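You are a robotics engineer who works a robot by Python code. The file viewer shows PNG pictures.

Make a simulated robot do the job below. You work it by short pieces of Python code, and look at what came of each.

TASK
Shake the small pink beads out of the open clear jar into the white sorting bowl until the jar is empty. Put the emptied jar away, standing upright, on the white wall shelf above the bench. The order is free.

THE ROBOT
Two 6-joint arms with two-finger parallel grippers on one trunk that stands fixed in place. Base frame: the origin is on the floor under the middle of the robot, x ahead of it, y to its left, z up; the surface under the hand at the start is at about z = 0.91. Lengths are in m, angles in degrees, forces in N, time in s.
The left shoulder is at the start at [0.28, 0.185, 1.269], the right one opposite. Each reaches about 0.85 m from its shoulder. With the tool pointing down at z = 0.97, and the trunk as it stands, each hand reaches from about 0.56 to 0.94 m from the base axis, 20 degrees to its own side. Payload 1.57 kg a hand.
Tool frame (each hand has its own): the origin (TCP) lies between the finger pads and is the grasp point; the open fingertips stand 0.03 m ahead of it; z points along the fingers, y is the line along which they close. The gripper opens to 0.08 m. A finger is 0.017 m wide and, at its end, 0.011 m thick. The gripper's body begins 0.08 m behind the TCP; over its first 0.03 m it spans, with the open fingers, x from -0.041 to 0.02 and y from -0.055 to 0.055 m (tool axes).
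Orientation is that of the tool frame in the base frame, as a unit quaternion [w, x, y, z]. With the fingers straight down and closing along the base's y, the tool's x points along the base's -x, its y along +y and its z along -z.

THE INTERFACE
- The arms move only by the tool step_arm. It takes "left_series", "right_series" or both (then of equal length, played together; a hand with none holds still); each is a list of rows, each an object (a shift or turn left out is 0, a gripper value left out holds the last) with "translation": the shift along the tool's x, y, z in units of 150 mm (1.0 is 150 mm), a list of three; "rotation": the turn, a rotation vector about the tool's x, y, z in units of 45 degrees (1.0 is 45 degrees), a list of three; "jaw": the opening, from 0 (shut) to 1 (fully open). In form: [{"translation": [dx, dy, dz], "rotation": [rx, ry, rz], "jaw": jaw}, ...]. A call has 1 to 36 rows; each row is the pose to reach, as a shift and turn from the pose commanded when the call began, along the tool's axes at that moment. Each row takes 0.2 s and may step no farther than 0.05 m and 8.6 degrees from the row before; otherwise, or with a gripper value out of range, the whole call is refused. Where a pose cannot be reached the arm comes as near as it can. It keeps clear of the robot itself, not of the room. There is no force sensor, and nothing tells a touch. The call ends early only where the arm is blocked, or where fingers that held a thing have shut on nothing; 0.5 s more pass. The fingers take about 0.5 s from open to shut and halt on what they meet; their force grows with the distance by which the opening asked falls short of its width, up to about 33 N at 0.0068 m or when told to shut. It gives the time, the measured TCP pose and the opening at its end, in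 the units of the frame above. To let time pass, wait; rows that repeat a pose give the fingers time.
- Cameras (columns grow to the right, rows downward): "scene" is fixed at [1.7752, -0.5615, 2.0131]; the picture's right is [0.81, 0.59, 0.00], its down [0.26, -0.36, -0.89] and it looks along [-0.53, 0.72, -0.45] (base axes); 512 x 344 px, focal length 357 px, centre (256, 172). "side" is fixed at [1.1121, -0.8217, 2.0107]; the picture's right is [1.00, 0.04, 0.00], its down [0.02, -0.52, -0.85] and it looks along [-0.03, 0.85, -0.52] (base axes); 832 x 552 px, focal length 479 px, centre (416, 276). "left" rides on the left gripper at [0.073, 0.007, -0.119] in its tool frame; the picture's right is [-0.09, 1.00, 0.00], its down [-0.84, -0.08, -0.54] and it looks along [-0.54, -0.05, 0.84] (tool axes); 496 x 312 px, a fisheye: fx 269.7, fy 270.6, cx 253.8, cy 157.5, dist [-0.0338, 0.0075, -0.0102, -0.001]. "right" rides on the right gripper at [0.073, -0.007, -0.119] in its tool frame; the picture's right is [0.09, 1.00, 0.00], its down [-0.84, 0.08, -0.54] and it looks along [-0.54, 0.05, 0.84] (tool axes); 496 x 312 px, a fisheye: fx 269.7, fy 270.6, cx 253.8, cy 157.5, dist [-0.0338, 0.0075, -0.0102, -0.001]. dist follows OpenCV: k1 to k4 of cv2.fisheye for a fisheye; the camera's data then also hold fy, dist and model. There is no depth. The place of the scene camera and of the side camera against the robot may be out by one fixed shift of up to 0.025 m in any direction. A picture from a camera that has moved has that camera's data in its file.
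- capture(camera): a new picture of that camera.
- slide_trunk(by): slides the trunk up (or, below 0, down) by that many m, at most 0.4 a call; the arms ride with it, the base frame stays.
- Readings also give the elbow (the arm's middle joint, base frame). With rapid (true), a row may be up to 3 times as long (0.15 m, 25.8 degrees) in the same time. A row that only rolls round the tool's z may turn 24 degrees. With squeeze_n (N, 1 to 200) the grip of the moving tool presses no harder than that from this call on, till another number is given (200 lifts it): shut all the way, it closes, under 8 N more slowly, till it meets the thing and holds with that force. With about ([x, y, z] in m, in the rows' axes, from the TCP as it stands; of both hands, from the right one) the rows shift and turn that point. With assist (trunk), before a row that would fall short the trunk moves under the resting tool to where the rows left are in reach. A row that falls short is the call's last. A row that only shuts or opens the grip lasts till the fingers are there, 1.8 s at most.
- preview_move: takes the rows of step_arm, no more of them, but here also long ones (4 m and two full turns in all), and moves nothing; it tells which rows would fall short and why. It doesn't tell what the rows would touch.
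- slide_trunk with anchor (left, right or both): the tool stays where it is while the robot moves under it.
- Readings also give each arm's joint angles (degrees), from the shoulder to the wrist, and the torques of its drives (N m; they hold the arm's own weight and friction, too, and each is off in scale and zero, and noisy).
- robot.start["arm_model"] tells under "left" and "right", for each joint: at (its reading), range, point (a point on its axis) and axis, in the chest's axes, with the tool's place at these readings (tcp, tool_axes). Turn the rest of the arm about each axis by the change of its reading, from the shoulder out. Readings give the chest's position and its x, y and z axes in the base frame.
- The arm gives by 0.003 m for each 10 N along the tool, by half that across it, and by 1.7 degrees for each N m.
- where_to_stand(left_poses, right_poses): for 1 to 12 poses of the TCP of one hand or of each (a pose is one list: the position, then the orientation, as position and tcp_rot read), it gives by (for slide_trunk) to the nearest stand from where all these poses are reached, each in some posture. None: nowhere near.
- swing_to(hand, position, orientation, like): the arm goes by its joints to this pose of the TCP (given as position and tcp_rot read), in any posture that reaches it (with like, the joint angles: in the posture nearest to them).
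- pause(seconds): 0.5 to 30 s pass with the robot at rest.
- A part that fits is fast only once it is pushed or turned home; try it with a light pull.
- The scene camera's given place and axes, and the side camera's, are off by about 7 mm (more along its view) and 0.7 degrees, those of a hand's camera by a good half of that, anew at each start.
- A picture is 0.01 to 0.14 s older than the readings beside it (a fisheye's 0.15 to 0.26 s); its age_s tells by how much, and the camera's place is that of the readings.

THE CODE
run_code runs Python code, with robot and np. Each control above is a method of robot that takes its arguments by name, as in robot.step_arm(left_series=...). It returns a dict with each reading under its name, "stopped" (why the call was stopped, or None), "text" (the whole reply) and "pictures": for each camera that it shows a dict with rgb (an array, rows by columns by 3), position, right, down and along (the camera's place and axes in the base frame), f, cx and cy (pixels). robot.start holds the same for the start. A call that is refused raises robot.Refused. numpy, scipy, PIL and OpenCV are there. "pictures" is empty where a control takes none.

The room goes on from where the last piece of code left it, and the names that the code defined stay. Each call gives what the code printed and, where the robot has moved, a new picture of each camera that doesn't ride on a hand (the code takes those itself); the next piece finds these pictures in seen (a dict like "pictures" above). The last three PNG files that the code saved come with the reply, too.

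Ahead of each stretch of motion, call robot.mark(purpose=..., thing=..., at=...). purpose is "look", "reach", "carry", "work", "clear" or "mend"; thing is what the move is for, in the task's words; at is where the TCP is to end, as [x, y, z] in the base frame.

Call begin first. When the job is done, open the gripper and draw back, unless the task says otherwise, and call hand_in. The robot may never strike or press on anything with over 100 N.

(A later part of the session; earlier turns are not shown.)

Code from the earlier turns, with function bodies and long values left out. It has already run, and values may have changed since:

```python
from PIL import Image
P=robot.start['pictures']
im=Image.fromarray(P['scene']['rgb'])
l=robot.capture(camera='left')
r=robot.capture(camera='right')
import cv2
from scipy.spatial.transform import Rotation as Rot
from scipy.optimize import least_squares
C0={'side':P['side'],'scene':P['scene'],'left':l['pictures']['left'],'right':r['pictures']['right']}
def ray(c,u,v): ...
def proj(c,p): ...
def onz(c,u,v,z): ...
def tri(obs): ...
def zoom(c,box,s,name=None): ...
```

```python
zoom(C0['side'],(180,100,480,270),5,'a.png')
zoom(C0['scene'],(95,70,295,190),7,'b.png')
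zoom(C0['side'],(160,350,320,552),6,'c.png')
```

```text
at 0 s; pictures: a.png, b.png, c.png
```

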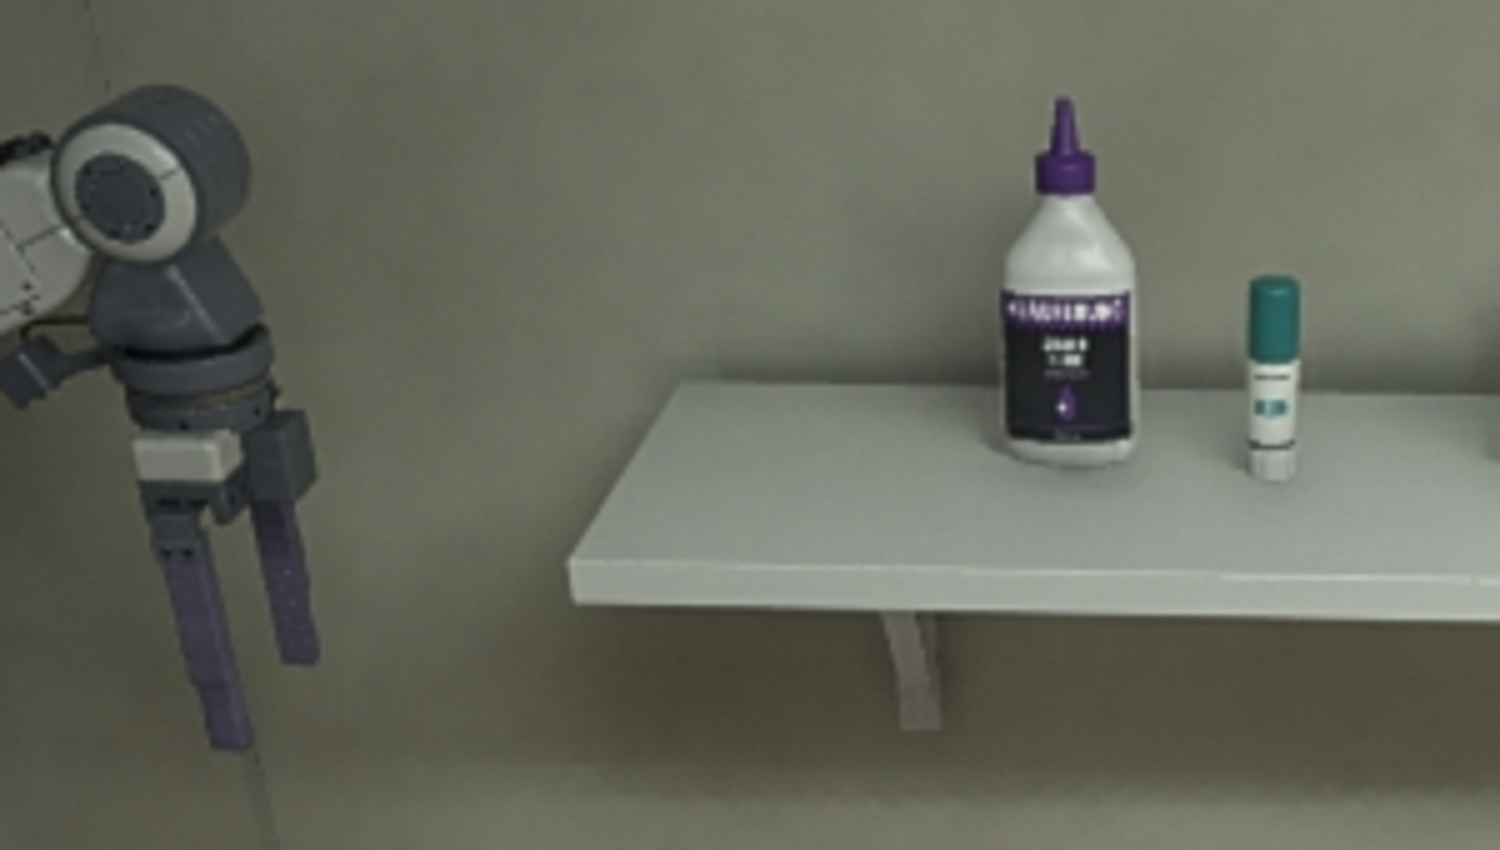

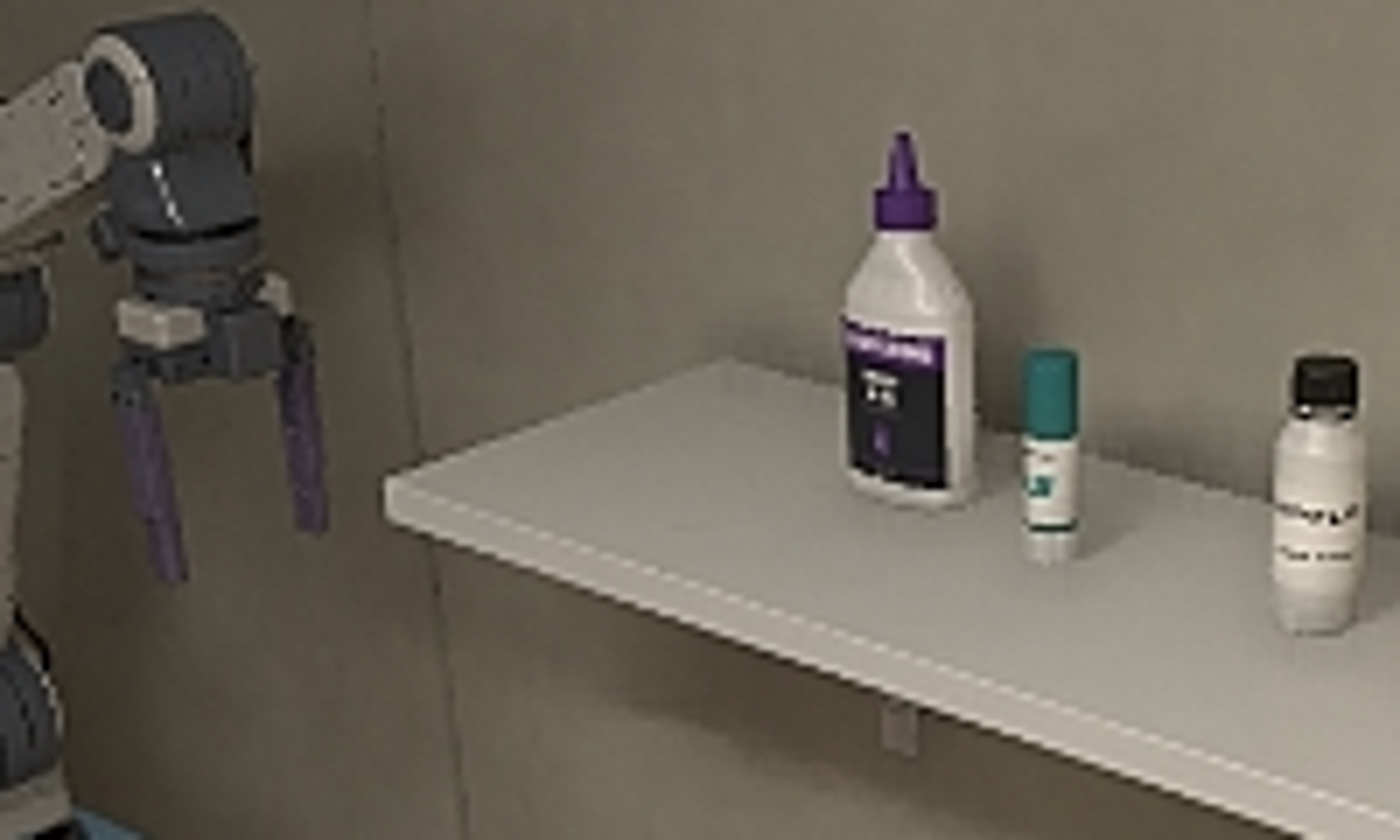

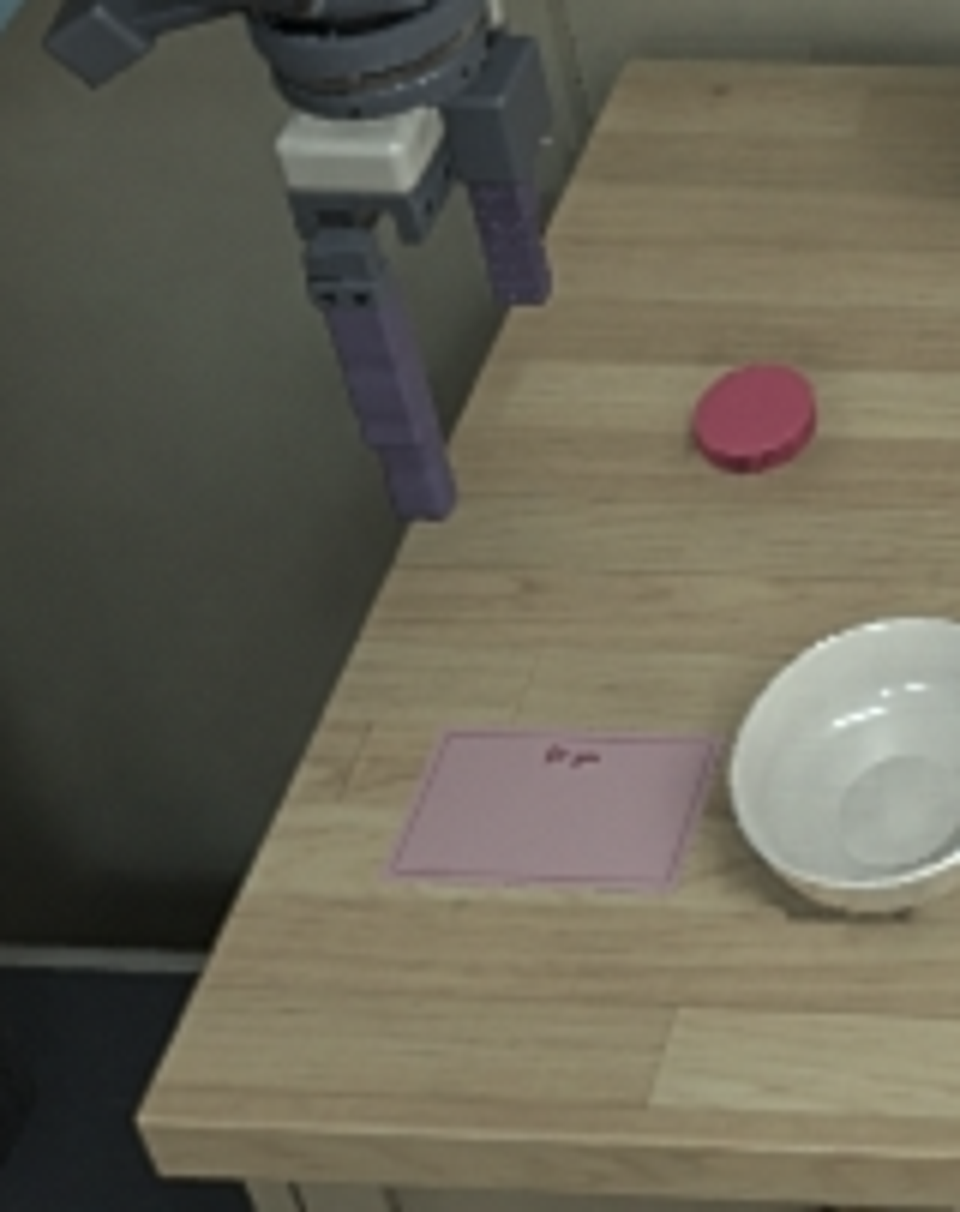

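```python
S1=lambda x,y:('side',210+x/5,320+y/5)
S2=lambda x,y:('side',330+x/12,345+y/12)
S3=lambda x,y:('side',180+x/5,100+y/5)
S4=lambda x,y:('side',160+x/6,350+y/6)
N1=lambda x,y:('scene',70+x/7,220+y/7)
N2=lambda x,y:('scene',40+x/5,224+y/5)
N3=lambda x,y:('scene',95+x/7,70+y/7)
R1=lambda x,y:('right',335+x/11,110+y/11)
R2=lambda x,y:('right',216+x/5,y/5)
L1=lambda x,y:('left',205+x/11,95+y/11)
L2=lambda x,y:('left',100+x/5,y/5)
OBS={
'jar_rim':[S2(313,840),R1(437,522),L1(215,568),N1(714,503)],
'cap':[S1(613,108),L1(1000,380),R2(1316,778),N1(824,117)],
'lid':[S4(756,410),L2(675,292),R2(953,245),N1(544,391)],
'glass':[S2(966,213),L1(1036,998),R1(962,1147),N1(1148,376)],
'T_knot':[S4(720,90),L2(1112,103),R2(1320,215),N1(740,156)],
'T_c1':[S4(630,60),R2(1362,130),N1(705,113)],
'T_c2':[S4(137,1118),L2(48,152),N2(46,452)],
'T_card1':[S4(443,727),L2(342,173),N2(298,344)],
'T_card2':[S4(383,881),L2(220,197),N2(218,400)],
'T_card3':[S4(676,890),L2(258,406),R2(364,196)],
'T_card4':[S4(723,733),L2(379,385),R2(551,220)],
'T_pl':[S4(678,1009),R2(223,216),N2(250,538)],
'T_pl2':[S4(649,1104),R2(121,211)],
'bowlbot':[S1(501,826),L2(347,537),R2(426,423)],
'board1':[S1(1008,752),L2(501,895),R2(427,955)],
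'board2':[S1(1008,985),R2(167,952)],
'board3':[S1(1383,748),L2(567,1100),R2(376,1214)],
'board4':[S1(1418,980),R2(156,1212)],
'penrim':[S1(1356,219),L2(1016,1150),N2(1216,370)],
'stamp':[S1(1004,459),L1(367,1030),N1(944,610)],
'sh1':[S3(570,558),N3(386,479)],
'sh2':[S3(682,381),N3(727,358)],
'sh1b':[S3(574,602),N3(388,518)],
'glue':[S3(1064,99),N3(903,133)],
'stick':[S3(1275,282),N3(1051,355)],
'sh3':[('side',694,220),('scene',428,231.5)],
'sh4':[('side',654.5,182),('scene',450,187.5)],
}
lp=np.array(robot.start['left_position']);rp=np.array(robot.start['right_position'])
KNOWN=[(lp+[0,-0.048,-0.03],S3(230,749)),(lp+[0,0.04,-0.03],S3(298,664)),
       (rp+[0,-0.048,-0.03],S4(422,519)),(rp+[0,0.04,-0.03],S4(523,304)),
       (lp+[0.004,-0.046,-0.03],N3(173,583)),(lp+[0.004,0.042,-0.03],N3(314,533))]
names=list(OBS);cn=['side','scene','left','right']
def adj(c,d):
    c=dict(c);R=Rot.from_rotvec(d[3:]).as_matrix()
    c['position']=np.array(c['position'])+d[:3]
    for k in('right','down','along'):c[k]=R@np.array(c[k])
    return c
p0=np.array([tri([(C0[a],u,v) for a,u,v in OBS[n]])[0] for n in names])
def res(x):
    cs={k:adj(C0[k],x[6*i:6*i+6]) for i,k in enumerate(cn)}
    pts=x[25:].reshape(-1,3);out=[]
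    for n,p in zip(names,pts):
        for a,u,v in OBS[n]: out+=list((proj(cs[a],p)[0]-[u,v])/0.5)
        if n.startswith('T_'): out.append((p[2]-x[24])/0.001)
    for p,(a,u,v) in KNOWN: out+=list((proj(cs[a],p)[0]-[u,v])/0.8)
    zs=[pts[names.index(k)][2] for k in('sh1','sh2','sh3','sh4')]
    out+=list((zs-np.mean(zs))/0.001)
    for i,k in enumerate(cn):
        out+=list(x[6*i:6*i+3]/(0.014 if i<2 else 0.0025))+list(x[6*i+3:6*i+6]/np.radians(0.5 if i<2 else 0.3))
    out.append((x[24]-0.91)/0.005)
    return np.array(out)
s=least_squares(res,np.r_[np.zeros(24),0.91,p0.ravel()],loss='soft_l1')
x=s.x
cov=np.linalg.inv(s.jac.T@s.jac);sd=np.sqrt(np.diag(cov))
DC={k:x[6*i:6*i+6] for i,k in enumerate(cn)}
C={k:adj(C0[k],DC[k]) for k in cn}
for k in cn:print(k,DC[k][:3],np.degrees(DC[k][3:]))
print('table',x[24],sd[24],np.sqrt(np.mean(s.fun**2)))
PT=dict(zip(names,x[25:].reshape(-1,3)))
for i,n in enumerate(names):print(n,PT[n],sd[25+3*i:28+3*i],[np.round(proj(C[a],PT[n])[0]-[u,v],1).tolist() for a,u,v in OBS[n]])
for p,(a,u,v) in KNOWN: print(proj(C[a],p)[0]-[u,v])
```

```text
side [ 0.0086 -0.0116  0.0056] [-0.2699 -0.0835  0.0578]
scene [-0.0124  0.0113 -0.0001] [ 0.1453 -0.0979 -0.2033]
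left [-0.0017 -0.0008  0.0012] [-0.0675  0.0461 -0.0724]
right [ 0.0022  0.001  -0.0032] [-0.1972  0.0868  0.0964]
table 0.9142219007641065 0.00333870780942893 0.4296936938021688
jar_rim [0.9201 0.0762 1.005 ] [0.0019 0.0025 0.0031] [[0.1, 0.1], [0.1, -0.1], [-0.1, 0.1], [0.1, -0.1]]
cap [0.8302 0.2565 1.111 ] [0.0018 0.0027 0.0027] [[0.0, 0.2], [0.0, -0.0], [0.2, 0.1], [-0.1, 0.1]]
lid [0.7008 0.1265 0.9258] [0.0019 0.0026 0.0036] [[-0.0, -0.1], [-0.1, -0.0], [-0.0, -0.0], [0.1, 0.0]]
glass [1.0597 0.2752 1.0229] [0.0024 0.0032 0.0033] [[0.3, -0.4], [-0.3, 0.1], [-0.1, -0.5], [0.0, -0.1]]
T_knot [0.6131 0.365  0.9142] [0.0023 0.0036 0.0035] [[0.0, -0.1], [-0.0, 0.1], [0.2, -0.1], [-0.0, 0.3]]
T_c1 [0.5551 0.3873 0.9144] [0.0027 0.0043 0.0035] [[0.1, -0.1], [-0.3, -0.2], [0.3, -0.0]]
T_c2 [ 0.5532 -0.2237  0.9142] [0.0022 0.0025 0.0034] [[0.1, -0.1], [-0.1, -0.2], [-0.1, 0.1]]
T_card1 [ 0.6085 -0.0463  0.9141] [0.0021 0.0025 0.0034] [[0.3, -0.2], [-0.3, -0.2], [-0.1, -0.0]]
T_card2 [ 0.6088 -0.1193  0.9137] [0.0021 0.0025 0.0035] [[-0.1, -0.5], [0.1, 0.4], [-0.7, 0.1]]
T_card3 [ 0.7335 -0.1204  0.9146] [0.0018 0.0023 0.0034] [[-0.0, 0.2], [0.5, -0.1], [-0.1, 0.0]]
T_card4 [ 0.7321 -0.0462  0.9144] [0.0018 0.0024 0.0034] [[-0.0, 0.4], [-0.1, -0.5], [0.2, 0.4]]
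T_pl [ 0.7485 -0.1721  0.9141] [0.002  0.0023 0.0034] [[-0.6, 0.4], [-0.0, 0.4], [0.5, -0.8]]
T_pl2 [ 0.7495 -0.2103  0.9143] [0.0019 0.0023 0.0034] [[-0.1, 0.1], [0.1, 0.1]]
bowlbot [ 0.8203 -0.0837  0.9197] [0.0018 0.0024 0.0037] [[-0.0, 0.2], [-0.1, -0.0], [0.2, 0.1]]
board1 [ 1.0771 -0.0371  0.9305] [0.0024 0.0027 0.0038] [[-0.1, 0.2], [-0.0, -0.1], [0.1, 0.2]]
board2 [ 1.0841 -0.164   0.9318] [0.0025 0.0028 0.0041] [[0.2, -0.3], [-0.3, -0.3]]
board3 [ 1.2722 -0.0269  0.9319] [0.0032 0.0032 0.0042] [[-0.2, 0.0], [0.5, 0.2], [-0.3, -0.0]]
board4 [ 1.2789 -0.1539  0.9325] [0.0032 0.0032 0.0044] [[0.1, -0.2], [-0.2, -0.2]]
penrim [1.2764 0.2963 1.0064] [0.0032 0.0037 0.0036] [[-0.2, 0.1], [0.0, 0.2], [0.1, 0.1]]
stamp [1.0691 0.0958 1.0033] [0.0023 0.0028 0.0033] [[0.1, 0.0], [0.1, -0.0], [-0.2, -0.0]]
sh1 [0.801  0.1617 1.5685] [0.0022 0.004  0.0023] [[-0.1, 0.1], [0.1, 0.1]]
sh2 [0.8009 0.3969 1.5681] [0.0026 0.005  0.0023] [[0.1, -0.0], [-0.1, -0.2]]
sh1b [0.8009 0.1591 1.5483] [0.0024 0.0042 0.0025] [[-0.0, -0.2], [-0.0, 0.3]]
glue [1.0196 0.3023 1.7422] [0.0025 0.0054 0.0024] [[-0.0, -0.0], [-0.0, 0.0]]
stick [1.1196 0.2805 1.6636] [0.0025 0.0052 0.0025] [[0.0, 0.1], [0.0, -0.1]]
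sh3 [1.6951 0.1582 1.568 ] [0.0046 0.005  0.0025] [[0.1, -0.1], [-0.1, -0.1]]
sh4 [1.6961 0.3915 1.5686] [0.0046 0.0059 0.0025] [[-0.1, 0.1], [0.1, 0.1]]
[ 0.0376 -0.107 ]
[-0.2213  0.1312]
[ 0.6664 -0.6106]
[-0.2876  0.6185]
[0.1557 0.0337]
[-0.4802 -0.1115]
at 0 s; pictures: none, as the robot has not moved
```

```python
from PIL import ImageDraw
def circ(c,r,n=120,R=np.eye(3)):
    t=np.linspace(0,2*np.pi,n);return np.array(c)+(np.stack([r*np.cos(t),r*np.sin(t),0*t],1))@R.T
def fitc(obs,x0,CC):
    def f(x):
        o=[]
        for a,u,v in obs:
            q=proj(CC[a],circ(x[:3],x[3],1500));o.append(np.min(np.hypot(q[:,0]-u,q[:,1]-v)))
        return o
    s=least_squares(f,x0);return s.x,np.round(s.fun,1)
bo=[S1(358,800),S1(622,760),S1(515,664),S1(460,893),S1(400,710),S1(580,850),R2(268,455),R2(616,450),R2(450,284),R2(440,620),R2(320,338),L2(225,555),L2(325,455),L2(435,565),L2(320,663),N1(226,695),N1(490,630),N1(395,564),N1(325,766)]
bowl,e=fitc(bo,[.82,-.084,.97,.06],C);print(bowl,e)
jo=[S2(190,855),S2(437,830),S2(325,750),S2(300,935),R1(575,495),R1(470,392),R1(405,650),L1(107,565),L1(325,570),L1(220,665),L1(215,472)]
jr,e=fitc(jo,[.92,.076,1.005,.026],C);print(jr,e)
def overlay(c,box,s,curves,name=None):
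    im=zoom(c,box,s);d=ImageDraw.Draw(im)
    for cv,col in curves:
        q=(proj(c,cv)-box[:2])*s;d.line([tuple(p) for p in q],fill=col,width=1)
    if name: im.save(name)
    return im
J=jr[:2]
cur=[(circ([*J,jr[2]],jr[3]),'blue'),(circ([*J,0.918],0.030),'red'),(circ([*J,0.985],0.030),'yellow')]
ims=[overlay(C['side'],(336,400,376,452),18,cur),overlay(C['scene'],(152,275,192,327),18,cur)]
Image.fromarray(np.hstack([np.array(i) for i in ims])).save('a.png')
ims=[overlay(C['right'],(340,115,400,180),12,cur),overlay(C['left'],(198,105,258,170),12,cur)]
Image.fromarray(np.hstack([np.array(i) for i in ims])).save('b.png')
# colour-enhanced
def enh(c,box,s):
    a=np.array(zoom(c,box,s)).astype(float);g=(a[...,1]-a[...,0])/(a.sum(-1)+1)*3
    g=np.clip((g-np.median(g))*1800+100,0,255).astype(np.uint8);return g
Image.fromarray(np.hstack([enh(C['side'],(330,392,380,457),13),enh(C['right'],(340,115,400,180),13)])).save('c.png')
```

```text
[ 0.8201 -0.083   0.9618  0.0653] [0.1 0.1 0.1 0.1 0.1 0.5 0.3 0.1 0.1 0.6 0.  0.9 0.1 0.6 0.7 0.1 0.1 0.5
 0.4]
[0.9202 0.0766 1.0054 0.0277] [0.2 0.  0.3 0.1 0.2 0.  0.3 0.3 0.2 0.1 0. ]
at 0 s; pictures: a.png, b.png, c.png
```

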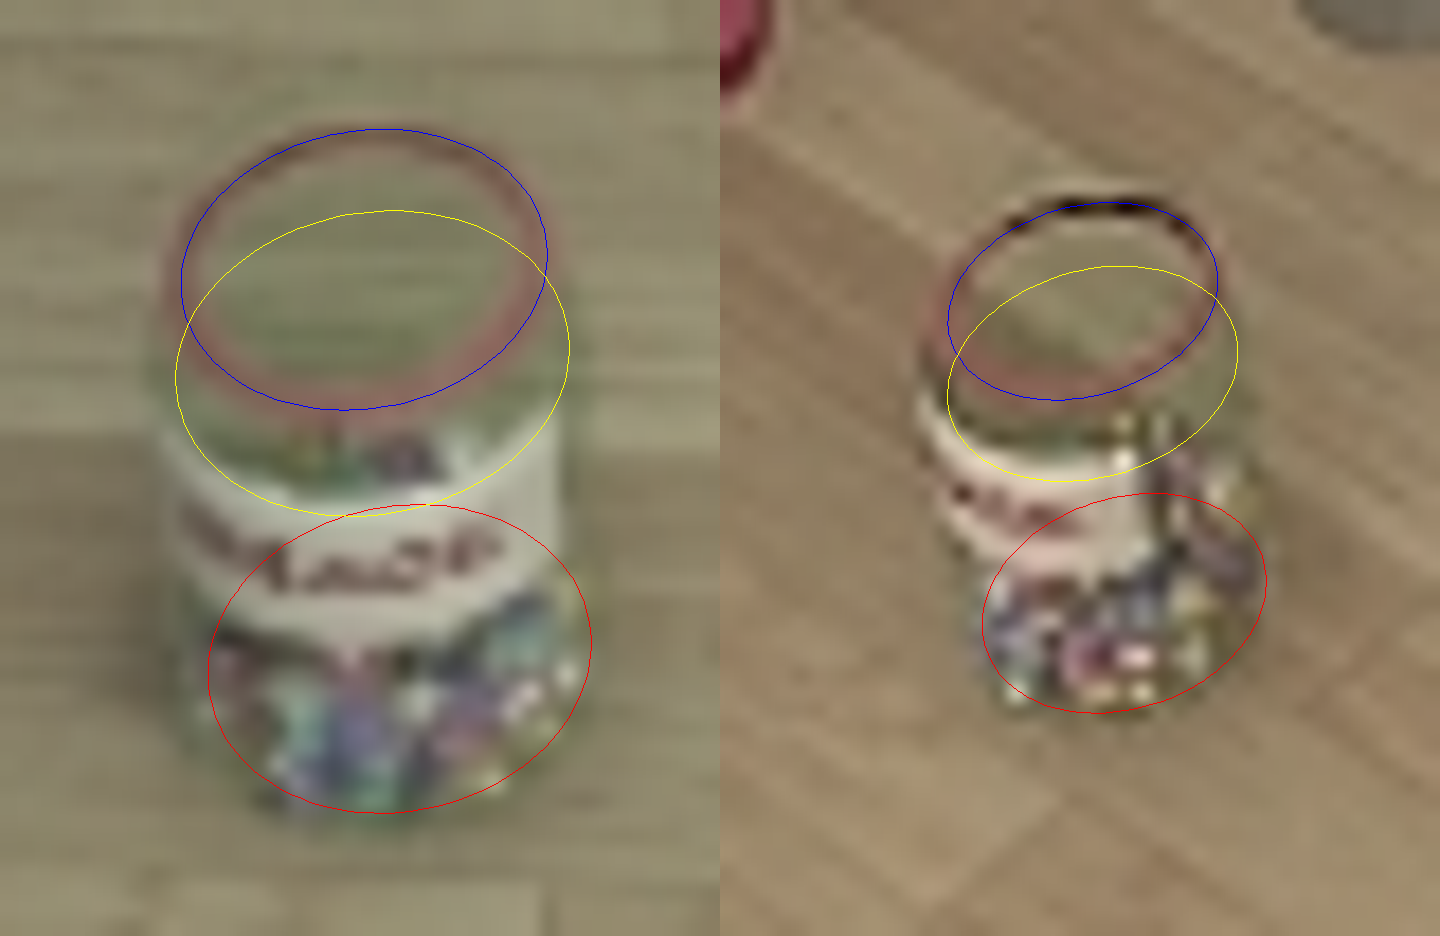

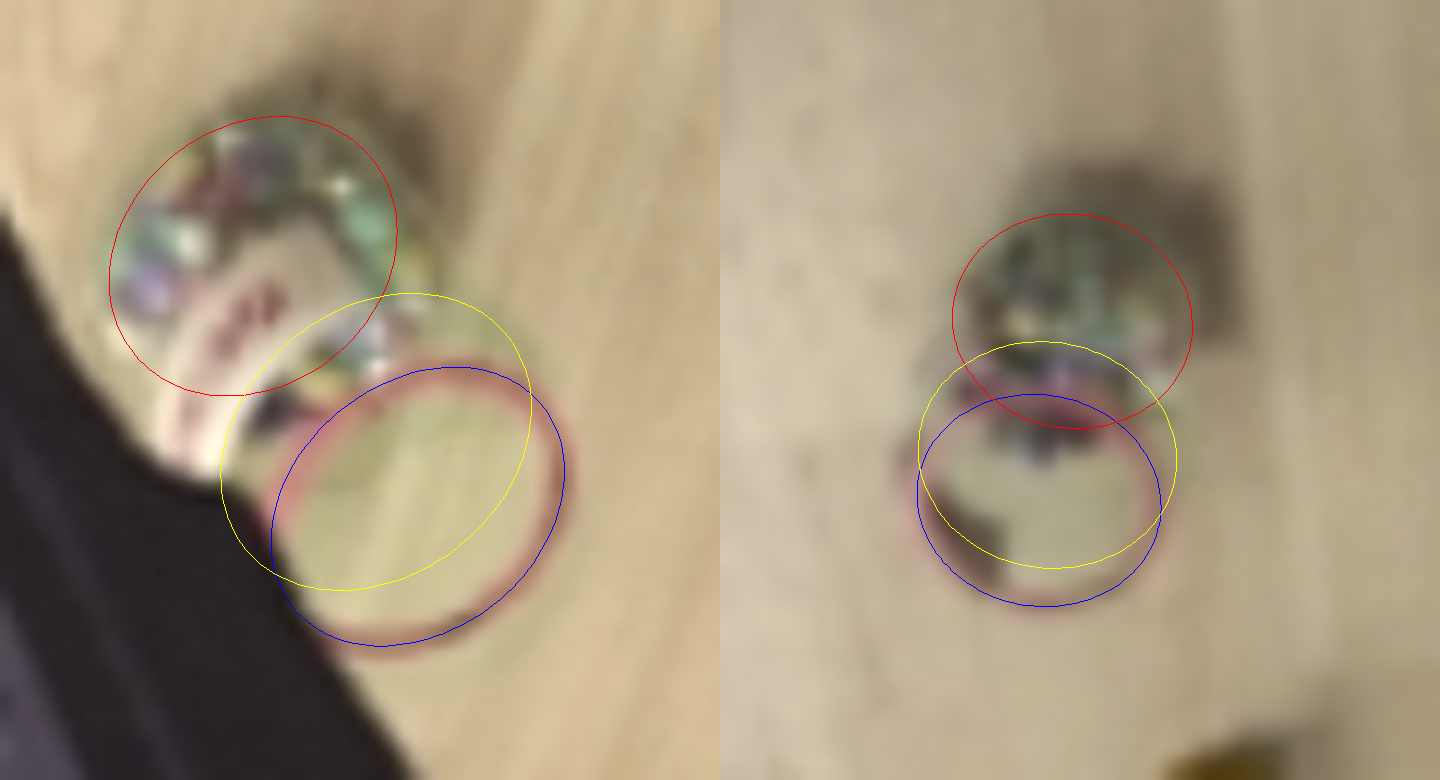

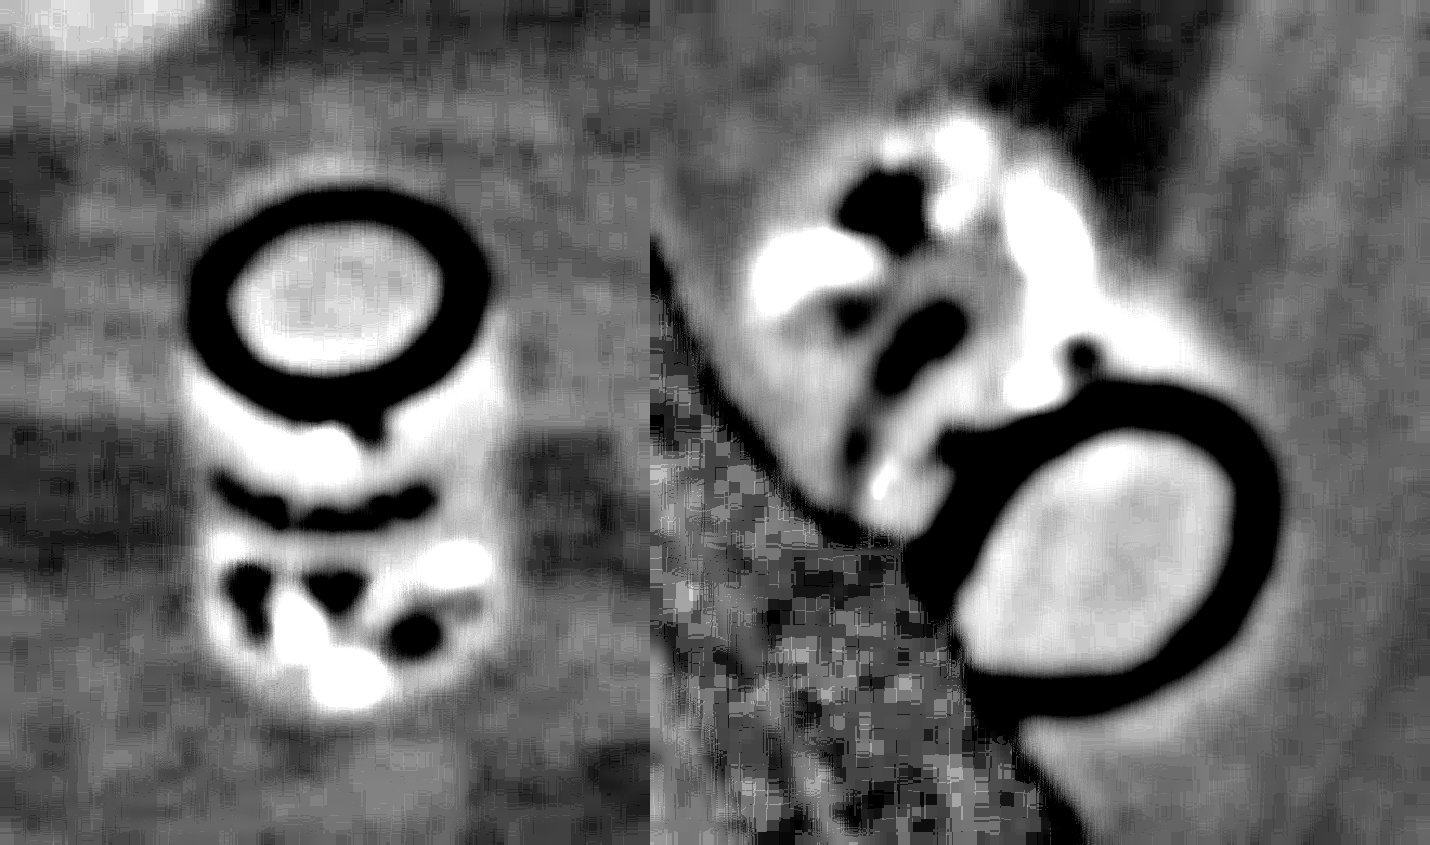

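```python
AM=robot.start['arm_model']['left']
CH=np.array(robot.start['chest position'])
def fk(q,ch=None,full=False):
    ch=CH if ch is None else ch
    R=np.eye(3);t=np.zeros(3);pts=[]
    for i in range(7):
        p=np.array(AM['point'][i]);pts.append(R@p+t+ch)
        ax=np.array(AM['axis'][i])
        if np.linalg.norm(ax)<.5: continue
        Ri=Rot.from_rotvec(ax/np.linalg.norm(ax)*np.radians(q[i]-AM['at'][i])).as_matrix()
        t=t+R@(p-Ri@p);R=R@Ri
    p=R@np.array(AM['tcp'])+t+ch;Rt=R@Rot.from_matrix(np.array(AM['tool_axes']).T).as_matrix()
    return (p,Rt,pts) if full else (p,Rt)
idx=[0,1,3,4,5,6]
def ik(p,R,q0,ch=None):
    def f(v):
        q=np.zeros(7);q[idx]=v;a,b=fk(q,ch)
        return np.r_[(a-p)*1000,np.degrees(Rot.from_matrix(b.T@R).as_rotvec())*3,(v-np.array(q0)[idx])*0.01]
    s=least_squares(f,np.array(q0,float)[idx]);q=np.zeros(7);q[idx]=s.x
    return q,np.linalg.norm(s.fun[:6])
def ori(az,pitch,roll=0):
    a,f=np.radians([az,pitch])
    z=np.array([np.cos(f)*np.cos(a),np.cos(f)*np.sin(a),-np.sin(f)]);y=np.array([-np.sin(a),np.cos(a),0])
    return np.stack([np.cross(y,z),y,z],1)@Rot.from_rotvec([0,0,np.radians(roll)]).as_matrix()
def q2R(q):return Rot.from_quat([q[1],q[2],q[3],q[0]]).as_matrix()
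def R2q(R):q=Rot.from_matrix(R).as_quat();return [float(q[3]),*map(float,q[:3])]
q0=np.array(robot.start['left_joint angles']);print(fk(q0))
az=np.degrees(np.arctan2(J[1]-.185,J[0]-.28))
for ph in(25,30,35):
    print(ph,ik(np.array([*J,.96]),ori(az,ph),[az,70,0,90,0,-30,0]))
    print('  shelf',ik(np.array([.885,.26,1.615]),ori(7,ph),[7,20,0,70,0,30,0],CH+[0,0,.12]))
R0=np.diag([-1.,1,-1])
grid=[]
for zz in np.arange(-0.26,0.04,0.02): grid.append((lp+np.array([[-.06,0,zz],[.12,0,zz]])@R0.T,'red' if abs(zz+.12)<1e-3 or abs(zz)<1e-3 else 'yellow'))
for xx in np.arange(-.06,0.121,0.02): grid.append((lp+np.array([[xx,0,-.26],[xx,0,.03]])@R0.T,'red' if abs(xx-.08)<1e-3 or abs(xx)<1e-3 else 'yellow'))
i1=overlay(C['side'],(160,105,260,260),7,grid)
i2=overlay(C['side'],(160,285,260,440),7,[(g-lp+rp,c) for g,c in grid])
Image.fromarray(np.hstack([np.array(i1),np.array(i2)])).save('a.png')
```

```text
(array([0.6351, 0.1849, 1.5097]), array([[-1.    ,  0.0001,  0.    ],
       [ 0.0001,  1.    ,  0.    ],
       [-0.    ,  0.    , -1.    ]]))
25 (array([ -9.5971,  74.431 ,   0.    ,  88.4672,  -0.0113, -47.8965,
         0.0145]), np.float64(0.0009859167160413693))
  shelf (array([ 7.1044, 13.7492,  0.    , 81.2013,  0.2746, 20.0515, -0.2931]), np.float64(0.001281871495684565))
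30 (array([ -9.5973,  72.3018,   0.    ,  88.1578,  -0.0128, -40.458 ,
         0.016 ]), np.float64(0.0005791743433651763))
  shelf (array([ 7.1021, 15.7165,  0.    , 75.0349,  0.1806, 29.2503, -0.1998]), np.float64(0.000429168118574174))
35 (array([ -9.5974,  70.5575,   0.    ,  87.0949,  -0.0152, -32.6509,
         0.0184]), np.float64(0.00013497843407023083))
  shelf (array([ 7.0996, 18.3334,  0.    , 67.9789,  0.1305, 38.6891, -0.1504]), np.float64(0.0006778537967540779))
at 0 s; pictures: a.png
```

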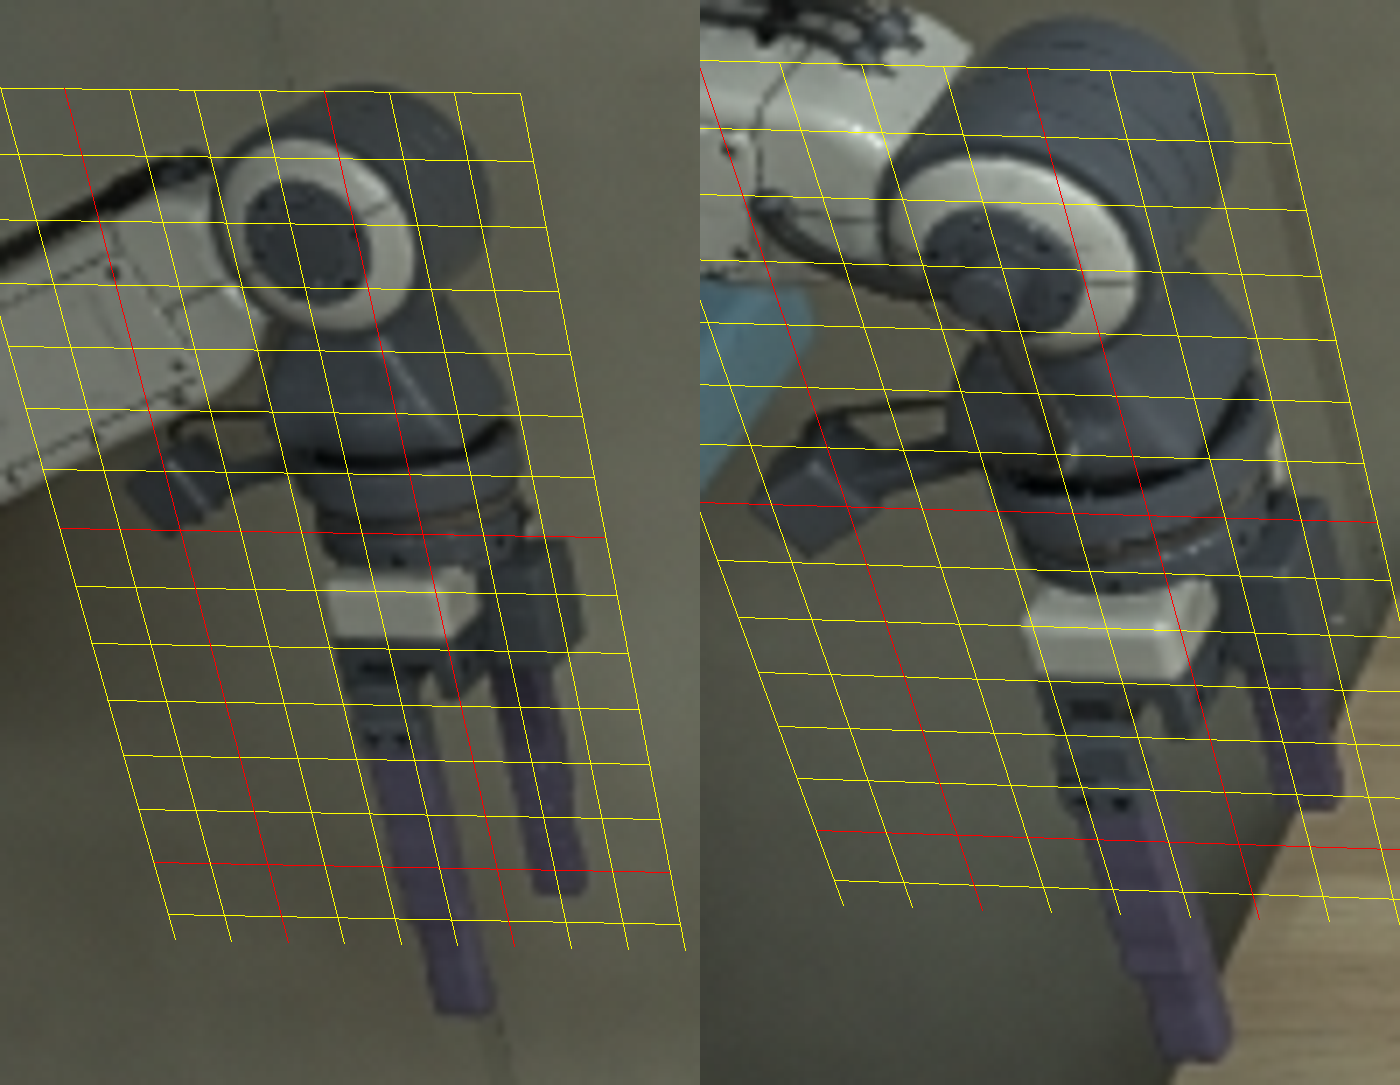

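```python
PHI=25;TZ=0.914;HG=0.046;HJ=0.097;RJ=0.034;RN=0.029
B=np.array([0.8201,-0.0832]);BR=0.066;BZ=0.963
def jar_frame(phi=PHI):
    f=np.radians(phi);u=np.array([-np.cos(f),0,-np.sin(f)]);y=np.array([0,1.,0]);return np.stack([np.cross(y,u),y,u],1)
JF=jar_frame();U=JF[:,2]
def boxp(x0,x1,y0,y1,z0,z1,d=0.005):
    g=np.meshgrid(*[np.linspace(a,b,max(2,int(abs(b-a)/d)+1)) for a,b in((x0,x1),(y0,y1),(z0,z1))]);return np.stack([a.ravel() for a in g],1)
def model():
    jar=np.vstack([circ((h-HG)*U,np.interp(h,[0,HJ-.02,HJ-.01,HJ],[RJ,RJ,RN,RN]),48,JF) for h in np.linspace(0,HJ,25)])
    fing=np.vstack([boxp(-.009,.009,s*RJ,s*(RJ+.012),0,.03) for s in(1,-1)]+[boxp(-.009,.009,s*RJ,s*(RJ+.019),-.08,0) for s in(1,-1)])
    body=np.vstack([boxp(-.041,.02,-.056,.056,-.112,-.078,.008)]+[circ([0,0,z],.04,30) for z in np.arange(-.27,-.11,.01)])
    cam=boxp(.055,.093,-.008,.022,-.152,-.118,.008)
    return dict(jar=jar,fing=fing,body=body,cam=cam)
M=model()
prof=np.array([[0,.92],[.026,.92],[.042,.927],[.054,.940],[.062,.955],[BR,BZ]])
prof=np.stack([np.interp(np.linspace(0,5,60),range(6),prof[:,i]) for i in(0,1)],1)
def clear(p,R):
    o={}
    for k,m in M.items():
        w=m@R.T+p;rr=np.hypot(*(w[:,:2]-B).T)
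        d=np.hypot(rr[:,None]-prof[:,0],w[:,2:3]-prof[:,1]).min()
        o[k]=min(d,w[:,2].min()-TZ)
    return o
def lip_off(R):
    u=R@U;d=np.array([0,0,-1.])+u*u[2];d/=np.linalg.norm(d);return u*(HJ-HG)+d*(RN-.003)
def roll_for(th,psi):
    t,f,s=np.radians([th,PHI,psi]);return np.degrees(np.arccos(np.clip((np.cos(t)-np.sin(f)*np.sin(s))/(np.cos(f)*np.cos(s)),-1,1)))
print((ori(-25,25,90)@U))
for psi in(0,10,25,35,45,55):
  for th in(70,80,90,100,115,130,150):
    if th>180-PHI-psi: continue
    ro=roll_for(th,psi);R=ori(-24,psi,ro);u=R@U;h=u[:2]/np.linalg.norm(u[:2])
    for lz in np.arange(1.03,.94,-.002):
        p=np.array([*(B-0.018*h),lz])-lip_off(R);c=clear(p,R)
        if min(c.values())<.009:break
    q,e=ik(p,R,[-24,70,0,100,0,-50,-ro])
    print(psi,th,round(ro),round(lz,3),min(c,key=c.get),h.round(2),p.round(3),q.round(0))
```

```text
[-0.7302 -0.6595  0.1786]
0 70 68 1.018 body [-0.77 -0.63] [ 0.878 -0.036  1.025] [-18.  77.   0.  93.  -6. -80. -67.]
0 80 79 1.008 fing [-0.76 -0.65] [ 0.875 -0.036  1.025] [-18.  77.   0.  93.  -6. -81. -78.]
0 90 90 1.0 body [-0.75 -0.66] [ 0.872 -0.038  1.026] [-19.  77.   0.  94.  -5. -81. -89.]
0 100 101 1.0 body [-0.76 -0.65] [ 0.868 -0.042  1.034] [ -19.   75.    0.   96.   -5.  -81. -100.]
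0 115 118 0.994 body [-0.79 -0.62] [ 0.862 -0.05   1.039] [ -21.   75.    0.   97.   -3.  -82. -117.]
0 130 135 0.986 body [-0.84 -0.54] [ 0.854 -0.062  1.039] [ -23.   74.    0.   98.   -1.  -82. -135.]
0 150 163 0.964 body [-0.99 -0.14] [ 0.841 -0.08   1.021] [ -26.   77.    0.   96.    2.  -84. -163.]
10 70 72 1.016 fing [-0.73 -0.68] [ 0.875 -0.032  1.023] [-18.  71.   0.  98.  -6. -69. -71.]
10 80 84 1.006 fing [-0.74 -0.67] [ 0.874 -0.034  1.023] [-18.  71.   0.  98.  -6. -69. -82.]
10 90 95 0.998 fing [-0.76 -0.65] [ 0.872 -0.038  1.024] [-19.  71.   0.  98.  -5. -69. -94.]
10 100 106 0.99 fing [-0.79 -0.62] [ 0.87  -0.044  1.024] [ -20.   71.    0.   98.   -5.  -69. -105.]
10 115 124 0.978 body [-0.85 -0.53] [ 0.865 -0.055  1.023] [ -21.   71.    0.   98.   -3.  -69. -123.]
10 130 143 0.962 body [-0.93 -0.36] [ 0.858 -0.069  1.015] [ -24.   72.    0.   98.   -0.  -70. -143.]
25 70 79 1.016 fing [-0.68 -0.73] [ 0.871 -0.029  1.023] [-18.  63.   0. 101.  -7. -49. -76.]
25 80 90 1.008 fing [-0.73 -0.68] [ 0.873 -0.034  1.025] [-18.  63.   0. 100.  -7. -48. -88.]
25 90 103 0.996 fing [-0.79 -0.62] [ 0.874 -0.041  1.022] [ -19.   64.    0.   99.   -6.  -47. -101.]
25 100 115 0.982 fing [-0.85 -0.53] [ 0.874 -0.049  1.016] [ -20.   65.    0.   98.   -5.  -47. -114.]
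25 115 137 0.962 fing [-0.95 -0.32] [ 0.87  -0.066  1.007] [ -23.   66.    0.   96.   -2.  -47. -136.]
25 130 180 0.944 jar [-0.91  0.41] [ 0.857 -0.1    0.997] [ -27.   68.    0.   94.    4.  -47. -181.]
35 70 82 1.018 fing [-0.66 -0.75] [ 0.869 -0.027  1.025] [-18.  59.   0.  99.  -9. -33. -78.]
35 80 95 1.01 fing [-0.74 -0.67] [ 0.874 -0.034  1.027] [-19.  59.   0.  97.  -8. -31. -91.]
35 90 109 0.996 fing [-0.82 -0.57] [ 0.877 -0.044  1.022] [ -20.   60.    0.   95.   -7.  -31. -106.]
35 100 124 0.978 fing [-0.9  -0.43] [ 0.878 -0.056  1.012] [ -21.   62.    0.   93.   -5.  -30. -122.]
35 115 154 0.958 jar [-1.   -0.04] [ 0.873 -0.081  1.003] [ -24.   64.    0.   91.    0.  -30. -154.]
45 70 86 1.018 fing [-0.64 -0.77] [ 0.868 -0.026  1.025] [-18.  56.   0.  94. -15. -16. -76.]
45 80 101 1.008 fing [-0.76 -0.65] [ 0.875 -0.036  1.025] [-19.  58.   0.  91. -14. -14. -91.]
45 90 118 0.99 fing [-0.87 -0.49] [ 0.88  -0.049  1.016] [ -20.   60.    0.   88.  -11.  -13. -110.]
45 100 137 0.97 jar [-0.97 -0.25] [ 0.882 -0.067  1.004] [ -22.   62.    0.   85.   -5.  -13. -133.]
55 70 90 1.014 fing [-0.63 -0.77] [ 0.868 -0.025  1.021] [ -19.   57.    0.   87. -112.   -3.   17.]
55 80 109 1.004 fing [-0.81 -0.59] [ 0.879 -0.04   1.021] [ -20.   59.    0.   82. -149.   -5.   36.]
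55 90 132 0.978 jar [-0.95 -0.32] [ 0.886 -0.061  1.004] [ -22.   63.    0.   77.  193.   -6. -327.]
55 100 180 0.97 jar [-0.91  0.41] [ 0.878 -0.109  1.004] [ -27.   65.    0.   72.  -11.    8. -167.]
at 0 s; pictures: none, as the robot has not moved
```

```python
CMD=[np.array([.635,.185,1.5097]),np.diag([-1.,1,-1])]
def rows(poses,jaw=None):
    p0,R0=CMD;out=[];pp,Rp=p0,R0;mx=[0,0]
    for i,(p,R) in enumerate(poses):
        d={'translation':(R0.T@(p-p0)/.15).tolist(),'rotation':(np.degrees(Rot.from_matrix(R0.T@R).as_rotvec())/45).tolist()}
        if jaw is not None:d['jaw']=float(jaw[i] if np.ndim(jaw) else jaw)
        mx=[max(mx[0],np.linalg.norm(p-pp)),max(mx[1],np.degrees(Rot.from_matrix(Rp.T@R).magnitude()))];pp,Rp=p,R
        out.append(d)
    print('rows',len(out),'max step',np.round(mx,4))
    return out
def go(poses,jaw=None,**kw):
    global LAST
    LAST=robot.step_arm(left_series=rows(poses,jaw),**kw)
    print('stopped:',LAST['stopped'])
    pm,Rm=np.array(LAST['left_position']),q2R(LAST['left_tcp_rot'])
    if LAST['stopped'] is None: CMD[:]=[np.array(poses[-1][0]),np.array(poses[-1][1])]
    else: CMD[:]=[pm,Rm];print(LAST['text'])
    print('t',LAST['time_s'],'pos',pm,'err',pm-poses[-1][0],np.degrees(Rot.from_matrix(poses[-1][1].T@Rm).as_rotvec()),'w',LAST['left_width'])
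    print('q',LAST['left_joint angles'],'tau',LAST['left_joint torques'],'chest',LAST.get('chest position'))
    return LAST
def azp(p):return np.degrees(np.arctan2(p[1]-.185,p[0]-.28))
def bez(P,t):
    P=[np.array(p,float) for p in P]
    while len(P)>1:P=[a*(1-t)+b*t for a,b in zip(P,P[1:])]
    return P[0]
ss=lambda t:(lambda t:t*t*(3-2*t))(np.clip(t,0,1))
def along(P,fr):
    t=np.linspace(0,1,400);c=np.array([bez(P,a) for a in t]);L=np.r_[0,np.cumsum(np.linalg.norm(np.diff(c,axis=0),axis=1))]
    return [bez(P,np.interp(f*L[-1],L,t)) for f in fr]
G=np.array([*J,TZ+HG]);RG=ori(azp(G),PHI);PRE=G-0.085*RG[:,2]
n=19;fr=ss(np.arange(1,n+1)/n)
ps=along([CMD[0],CMD[0]+[.03,-.02,-.2],PRE-.11*RG[:,2],PRE],fr)
path=[(p,ori(azp(p),90+(PHI-90)*f)) for p,f in zip(ps,fr)]
q=q0
for p,R in path:
    q,e=ik(p,R,q);print(p.round(3),q.round(0),round(min(clear(p,R).values()),3))
print(robot.preview_move(left_series=rows(path,1.0))['text'])
```

```text
[0.636 0.185 1.505] [ -0.  11.   0.  56.   0. 112.  -0.] 0.541
[0.638 0.183 1.492] [ -0.   9.   0.  62.   0. 107.  -0.] 0.527
[0.641 0.181 1.472] [-1.  6.  0. 70.  0. 99. -0.] 0.506
[0.646 0.178 1.445] [-1.  3.  0. 80.  0. 90. -0.] 0.478
[0.652 0.173 1.413] [-2.  0.  0. 89.  0. 79. -0.] 0.445
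[0.66  0.168 1.377] [-3. -1.  0. 99.  0. 67. -0.] 0.408
[0.67  0.162 1.338] [ -3.  -2.   0. 108.   0.  53.  -0.] 0.367
[0.681 0.155 1.297] [ -4.  -1.   0. 117.   0.  39.  -0.] 0.326
[0.694 0.147 1.254] [ -5.   2.   0. 125.   0.  23.  -0.] 0.283
[0.708 0.139 1.212] [ -6.   8.   0. 130.   0.   7.  -0.] 0.241
[0.724 0.131 1.171] [ -7.  16.   0. 134.  -0. -10.   0.] 0.2
[0.74  0.123 1.131] [ -8.  25.   0. 135.  -0. -25.   0.] 0.163
[0.758 0.115 1.095] [ -8.  35.   0. 133.  -0. -38.   0.] 0.128
[0.777 0.108 1.064] [ -9.  44.   0. 130.  -0. -47.   0.] 0.098
[0.796 0.101 1.038] [ -9.  51.   0. 125.  -0. -54.   0.] 0.074
[0.814 0.096 1.018] [ -9.  57.   0. 120.  -0. -58.   0.] 0.055
[0.829 0.092 1.005] [-10.  61.   0. 116.  -0. -60.   0.] 0.044
[0.84  0.09  0.998] [-10.  64.   0. 112.  -0. -61.   0.] 0.038
[0.844 0.089 0.996] [-10.  64.   0. 111.  -0. -61.   0.] 0.036
rows 19 max step [0.0454 5.2034]
every row is in reach
at 0 s; pictures: scene, side
```

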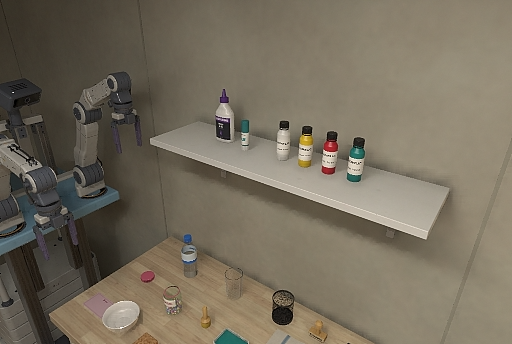

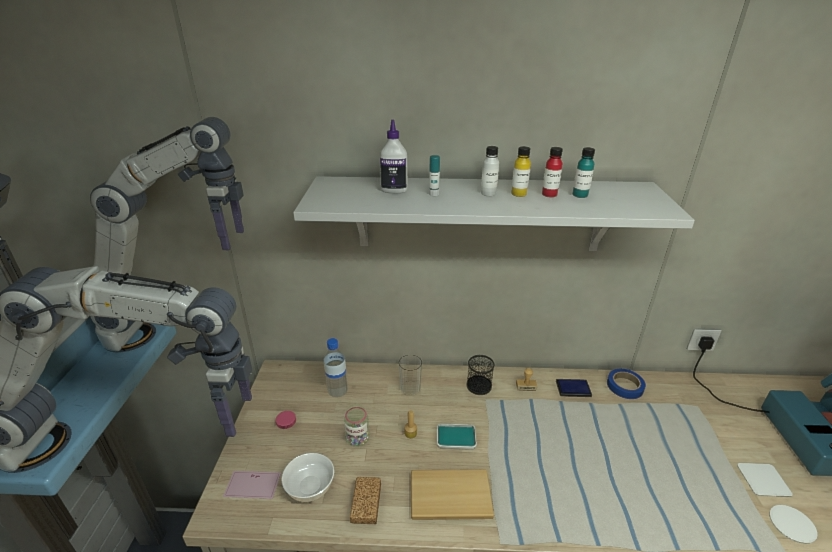

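```python
robot.mark(purpose='reach',thing='open clear jar',at=G.tolist())
go(path,1.0)
Rl0=q2R(robot.start['left_tcp_rot'])
def handcam():
    c=robot.capture(camera='left')['pictures']['left'];R=q2R(LAST['left_tcp_rot'])@Rl0.T
    return adj(c,np.r_[R@DC['left'][:3],R@DC['left'][3:]])
def cam(k):return adj(robot.capture(camera=k)['pictures'][k],DC[k])
h1=handcam();r1=cam('right')
cur=[(circ([*J,jr[2]],jr[3]),'blue'),(circ([*J,TZ],0.0335),'red'),(circ([*J,0.985],0.0335),'yellow')]
overlay(h1,(0,0,496,312),3,cur,'a.png')
zoom(h1,(0,0,496,312),3,'b.png')
zoom(r1,(0,0,496,312),3,'c.png')
```

```text
rows 19 max step [0.0454 5.2034]
stopped: None
t 4.3 pos [0.8452 0.0896 0.9955] err [ 0.0009  0.0001 -0.0004] [ 0.1535  0.0553 -0.1908] w 0.0799
q [-9.7, 64.4, 0.0, 111.3, 0.0, -60.6, 0.2] tau [0.36, -15.75, -0.2, -2.52, -0.14, -0.96, 0.04] chest [0.2799, -0.0, 1.2691]
at 4 s; pictures: scene, side, a.png, b.png, c.png
```

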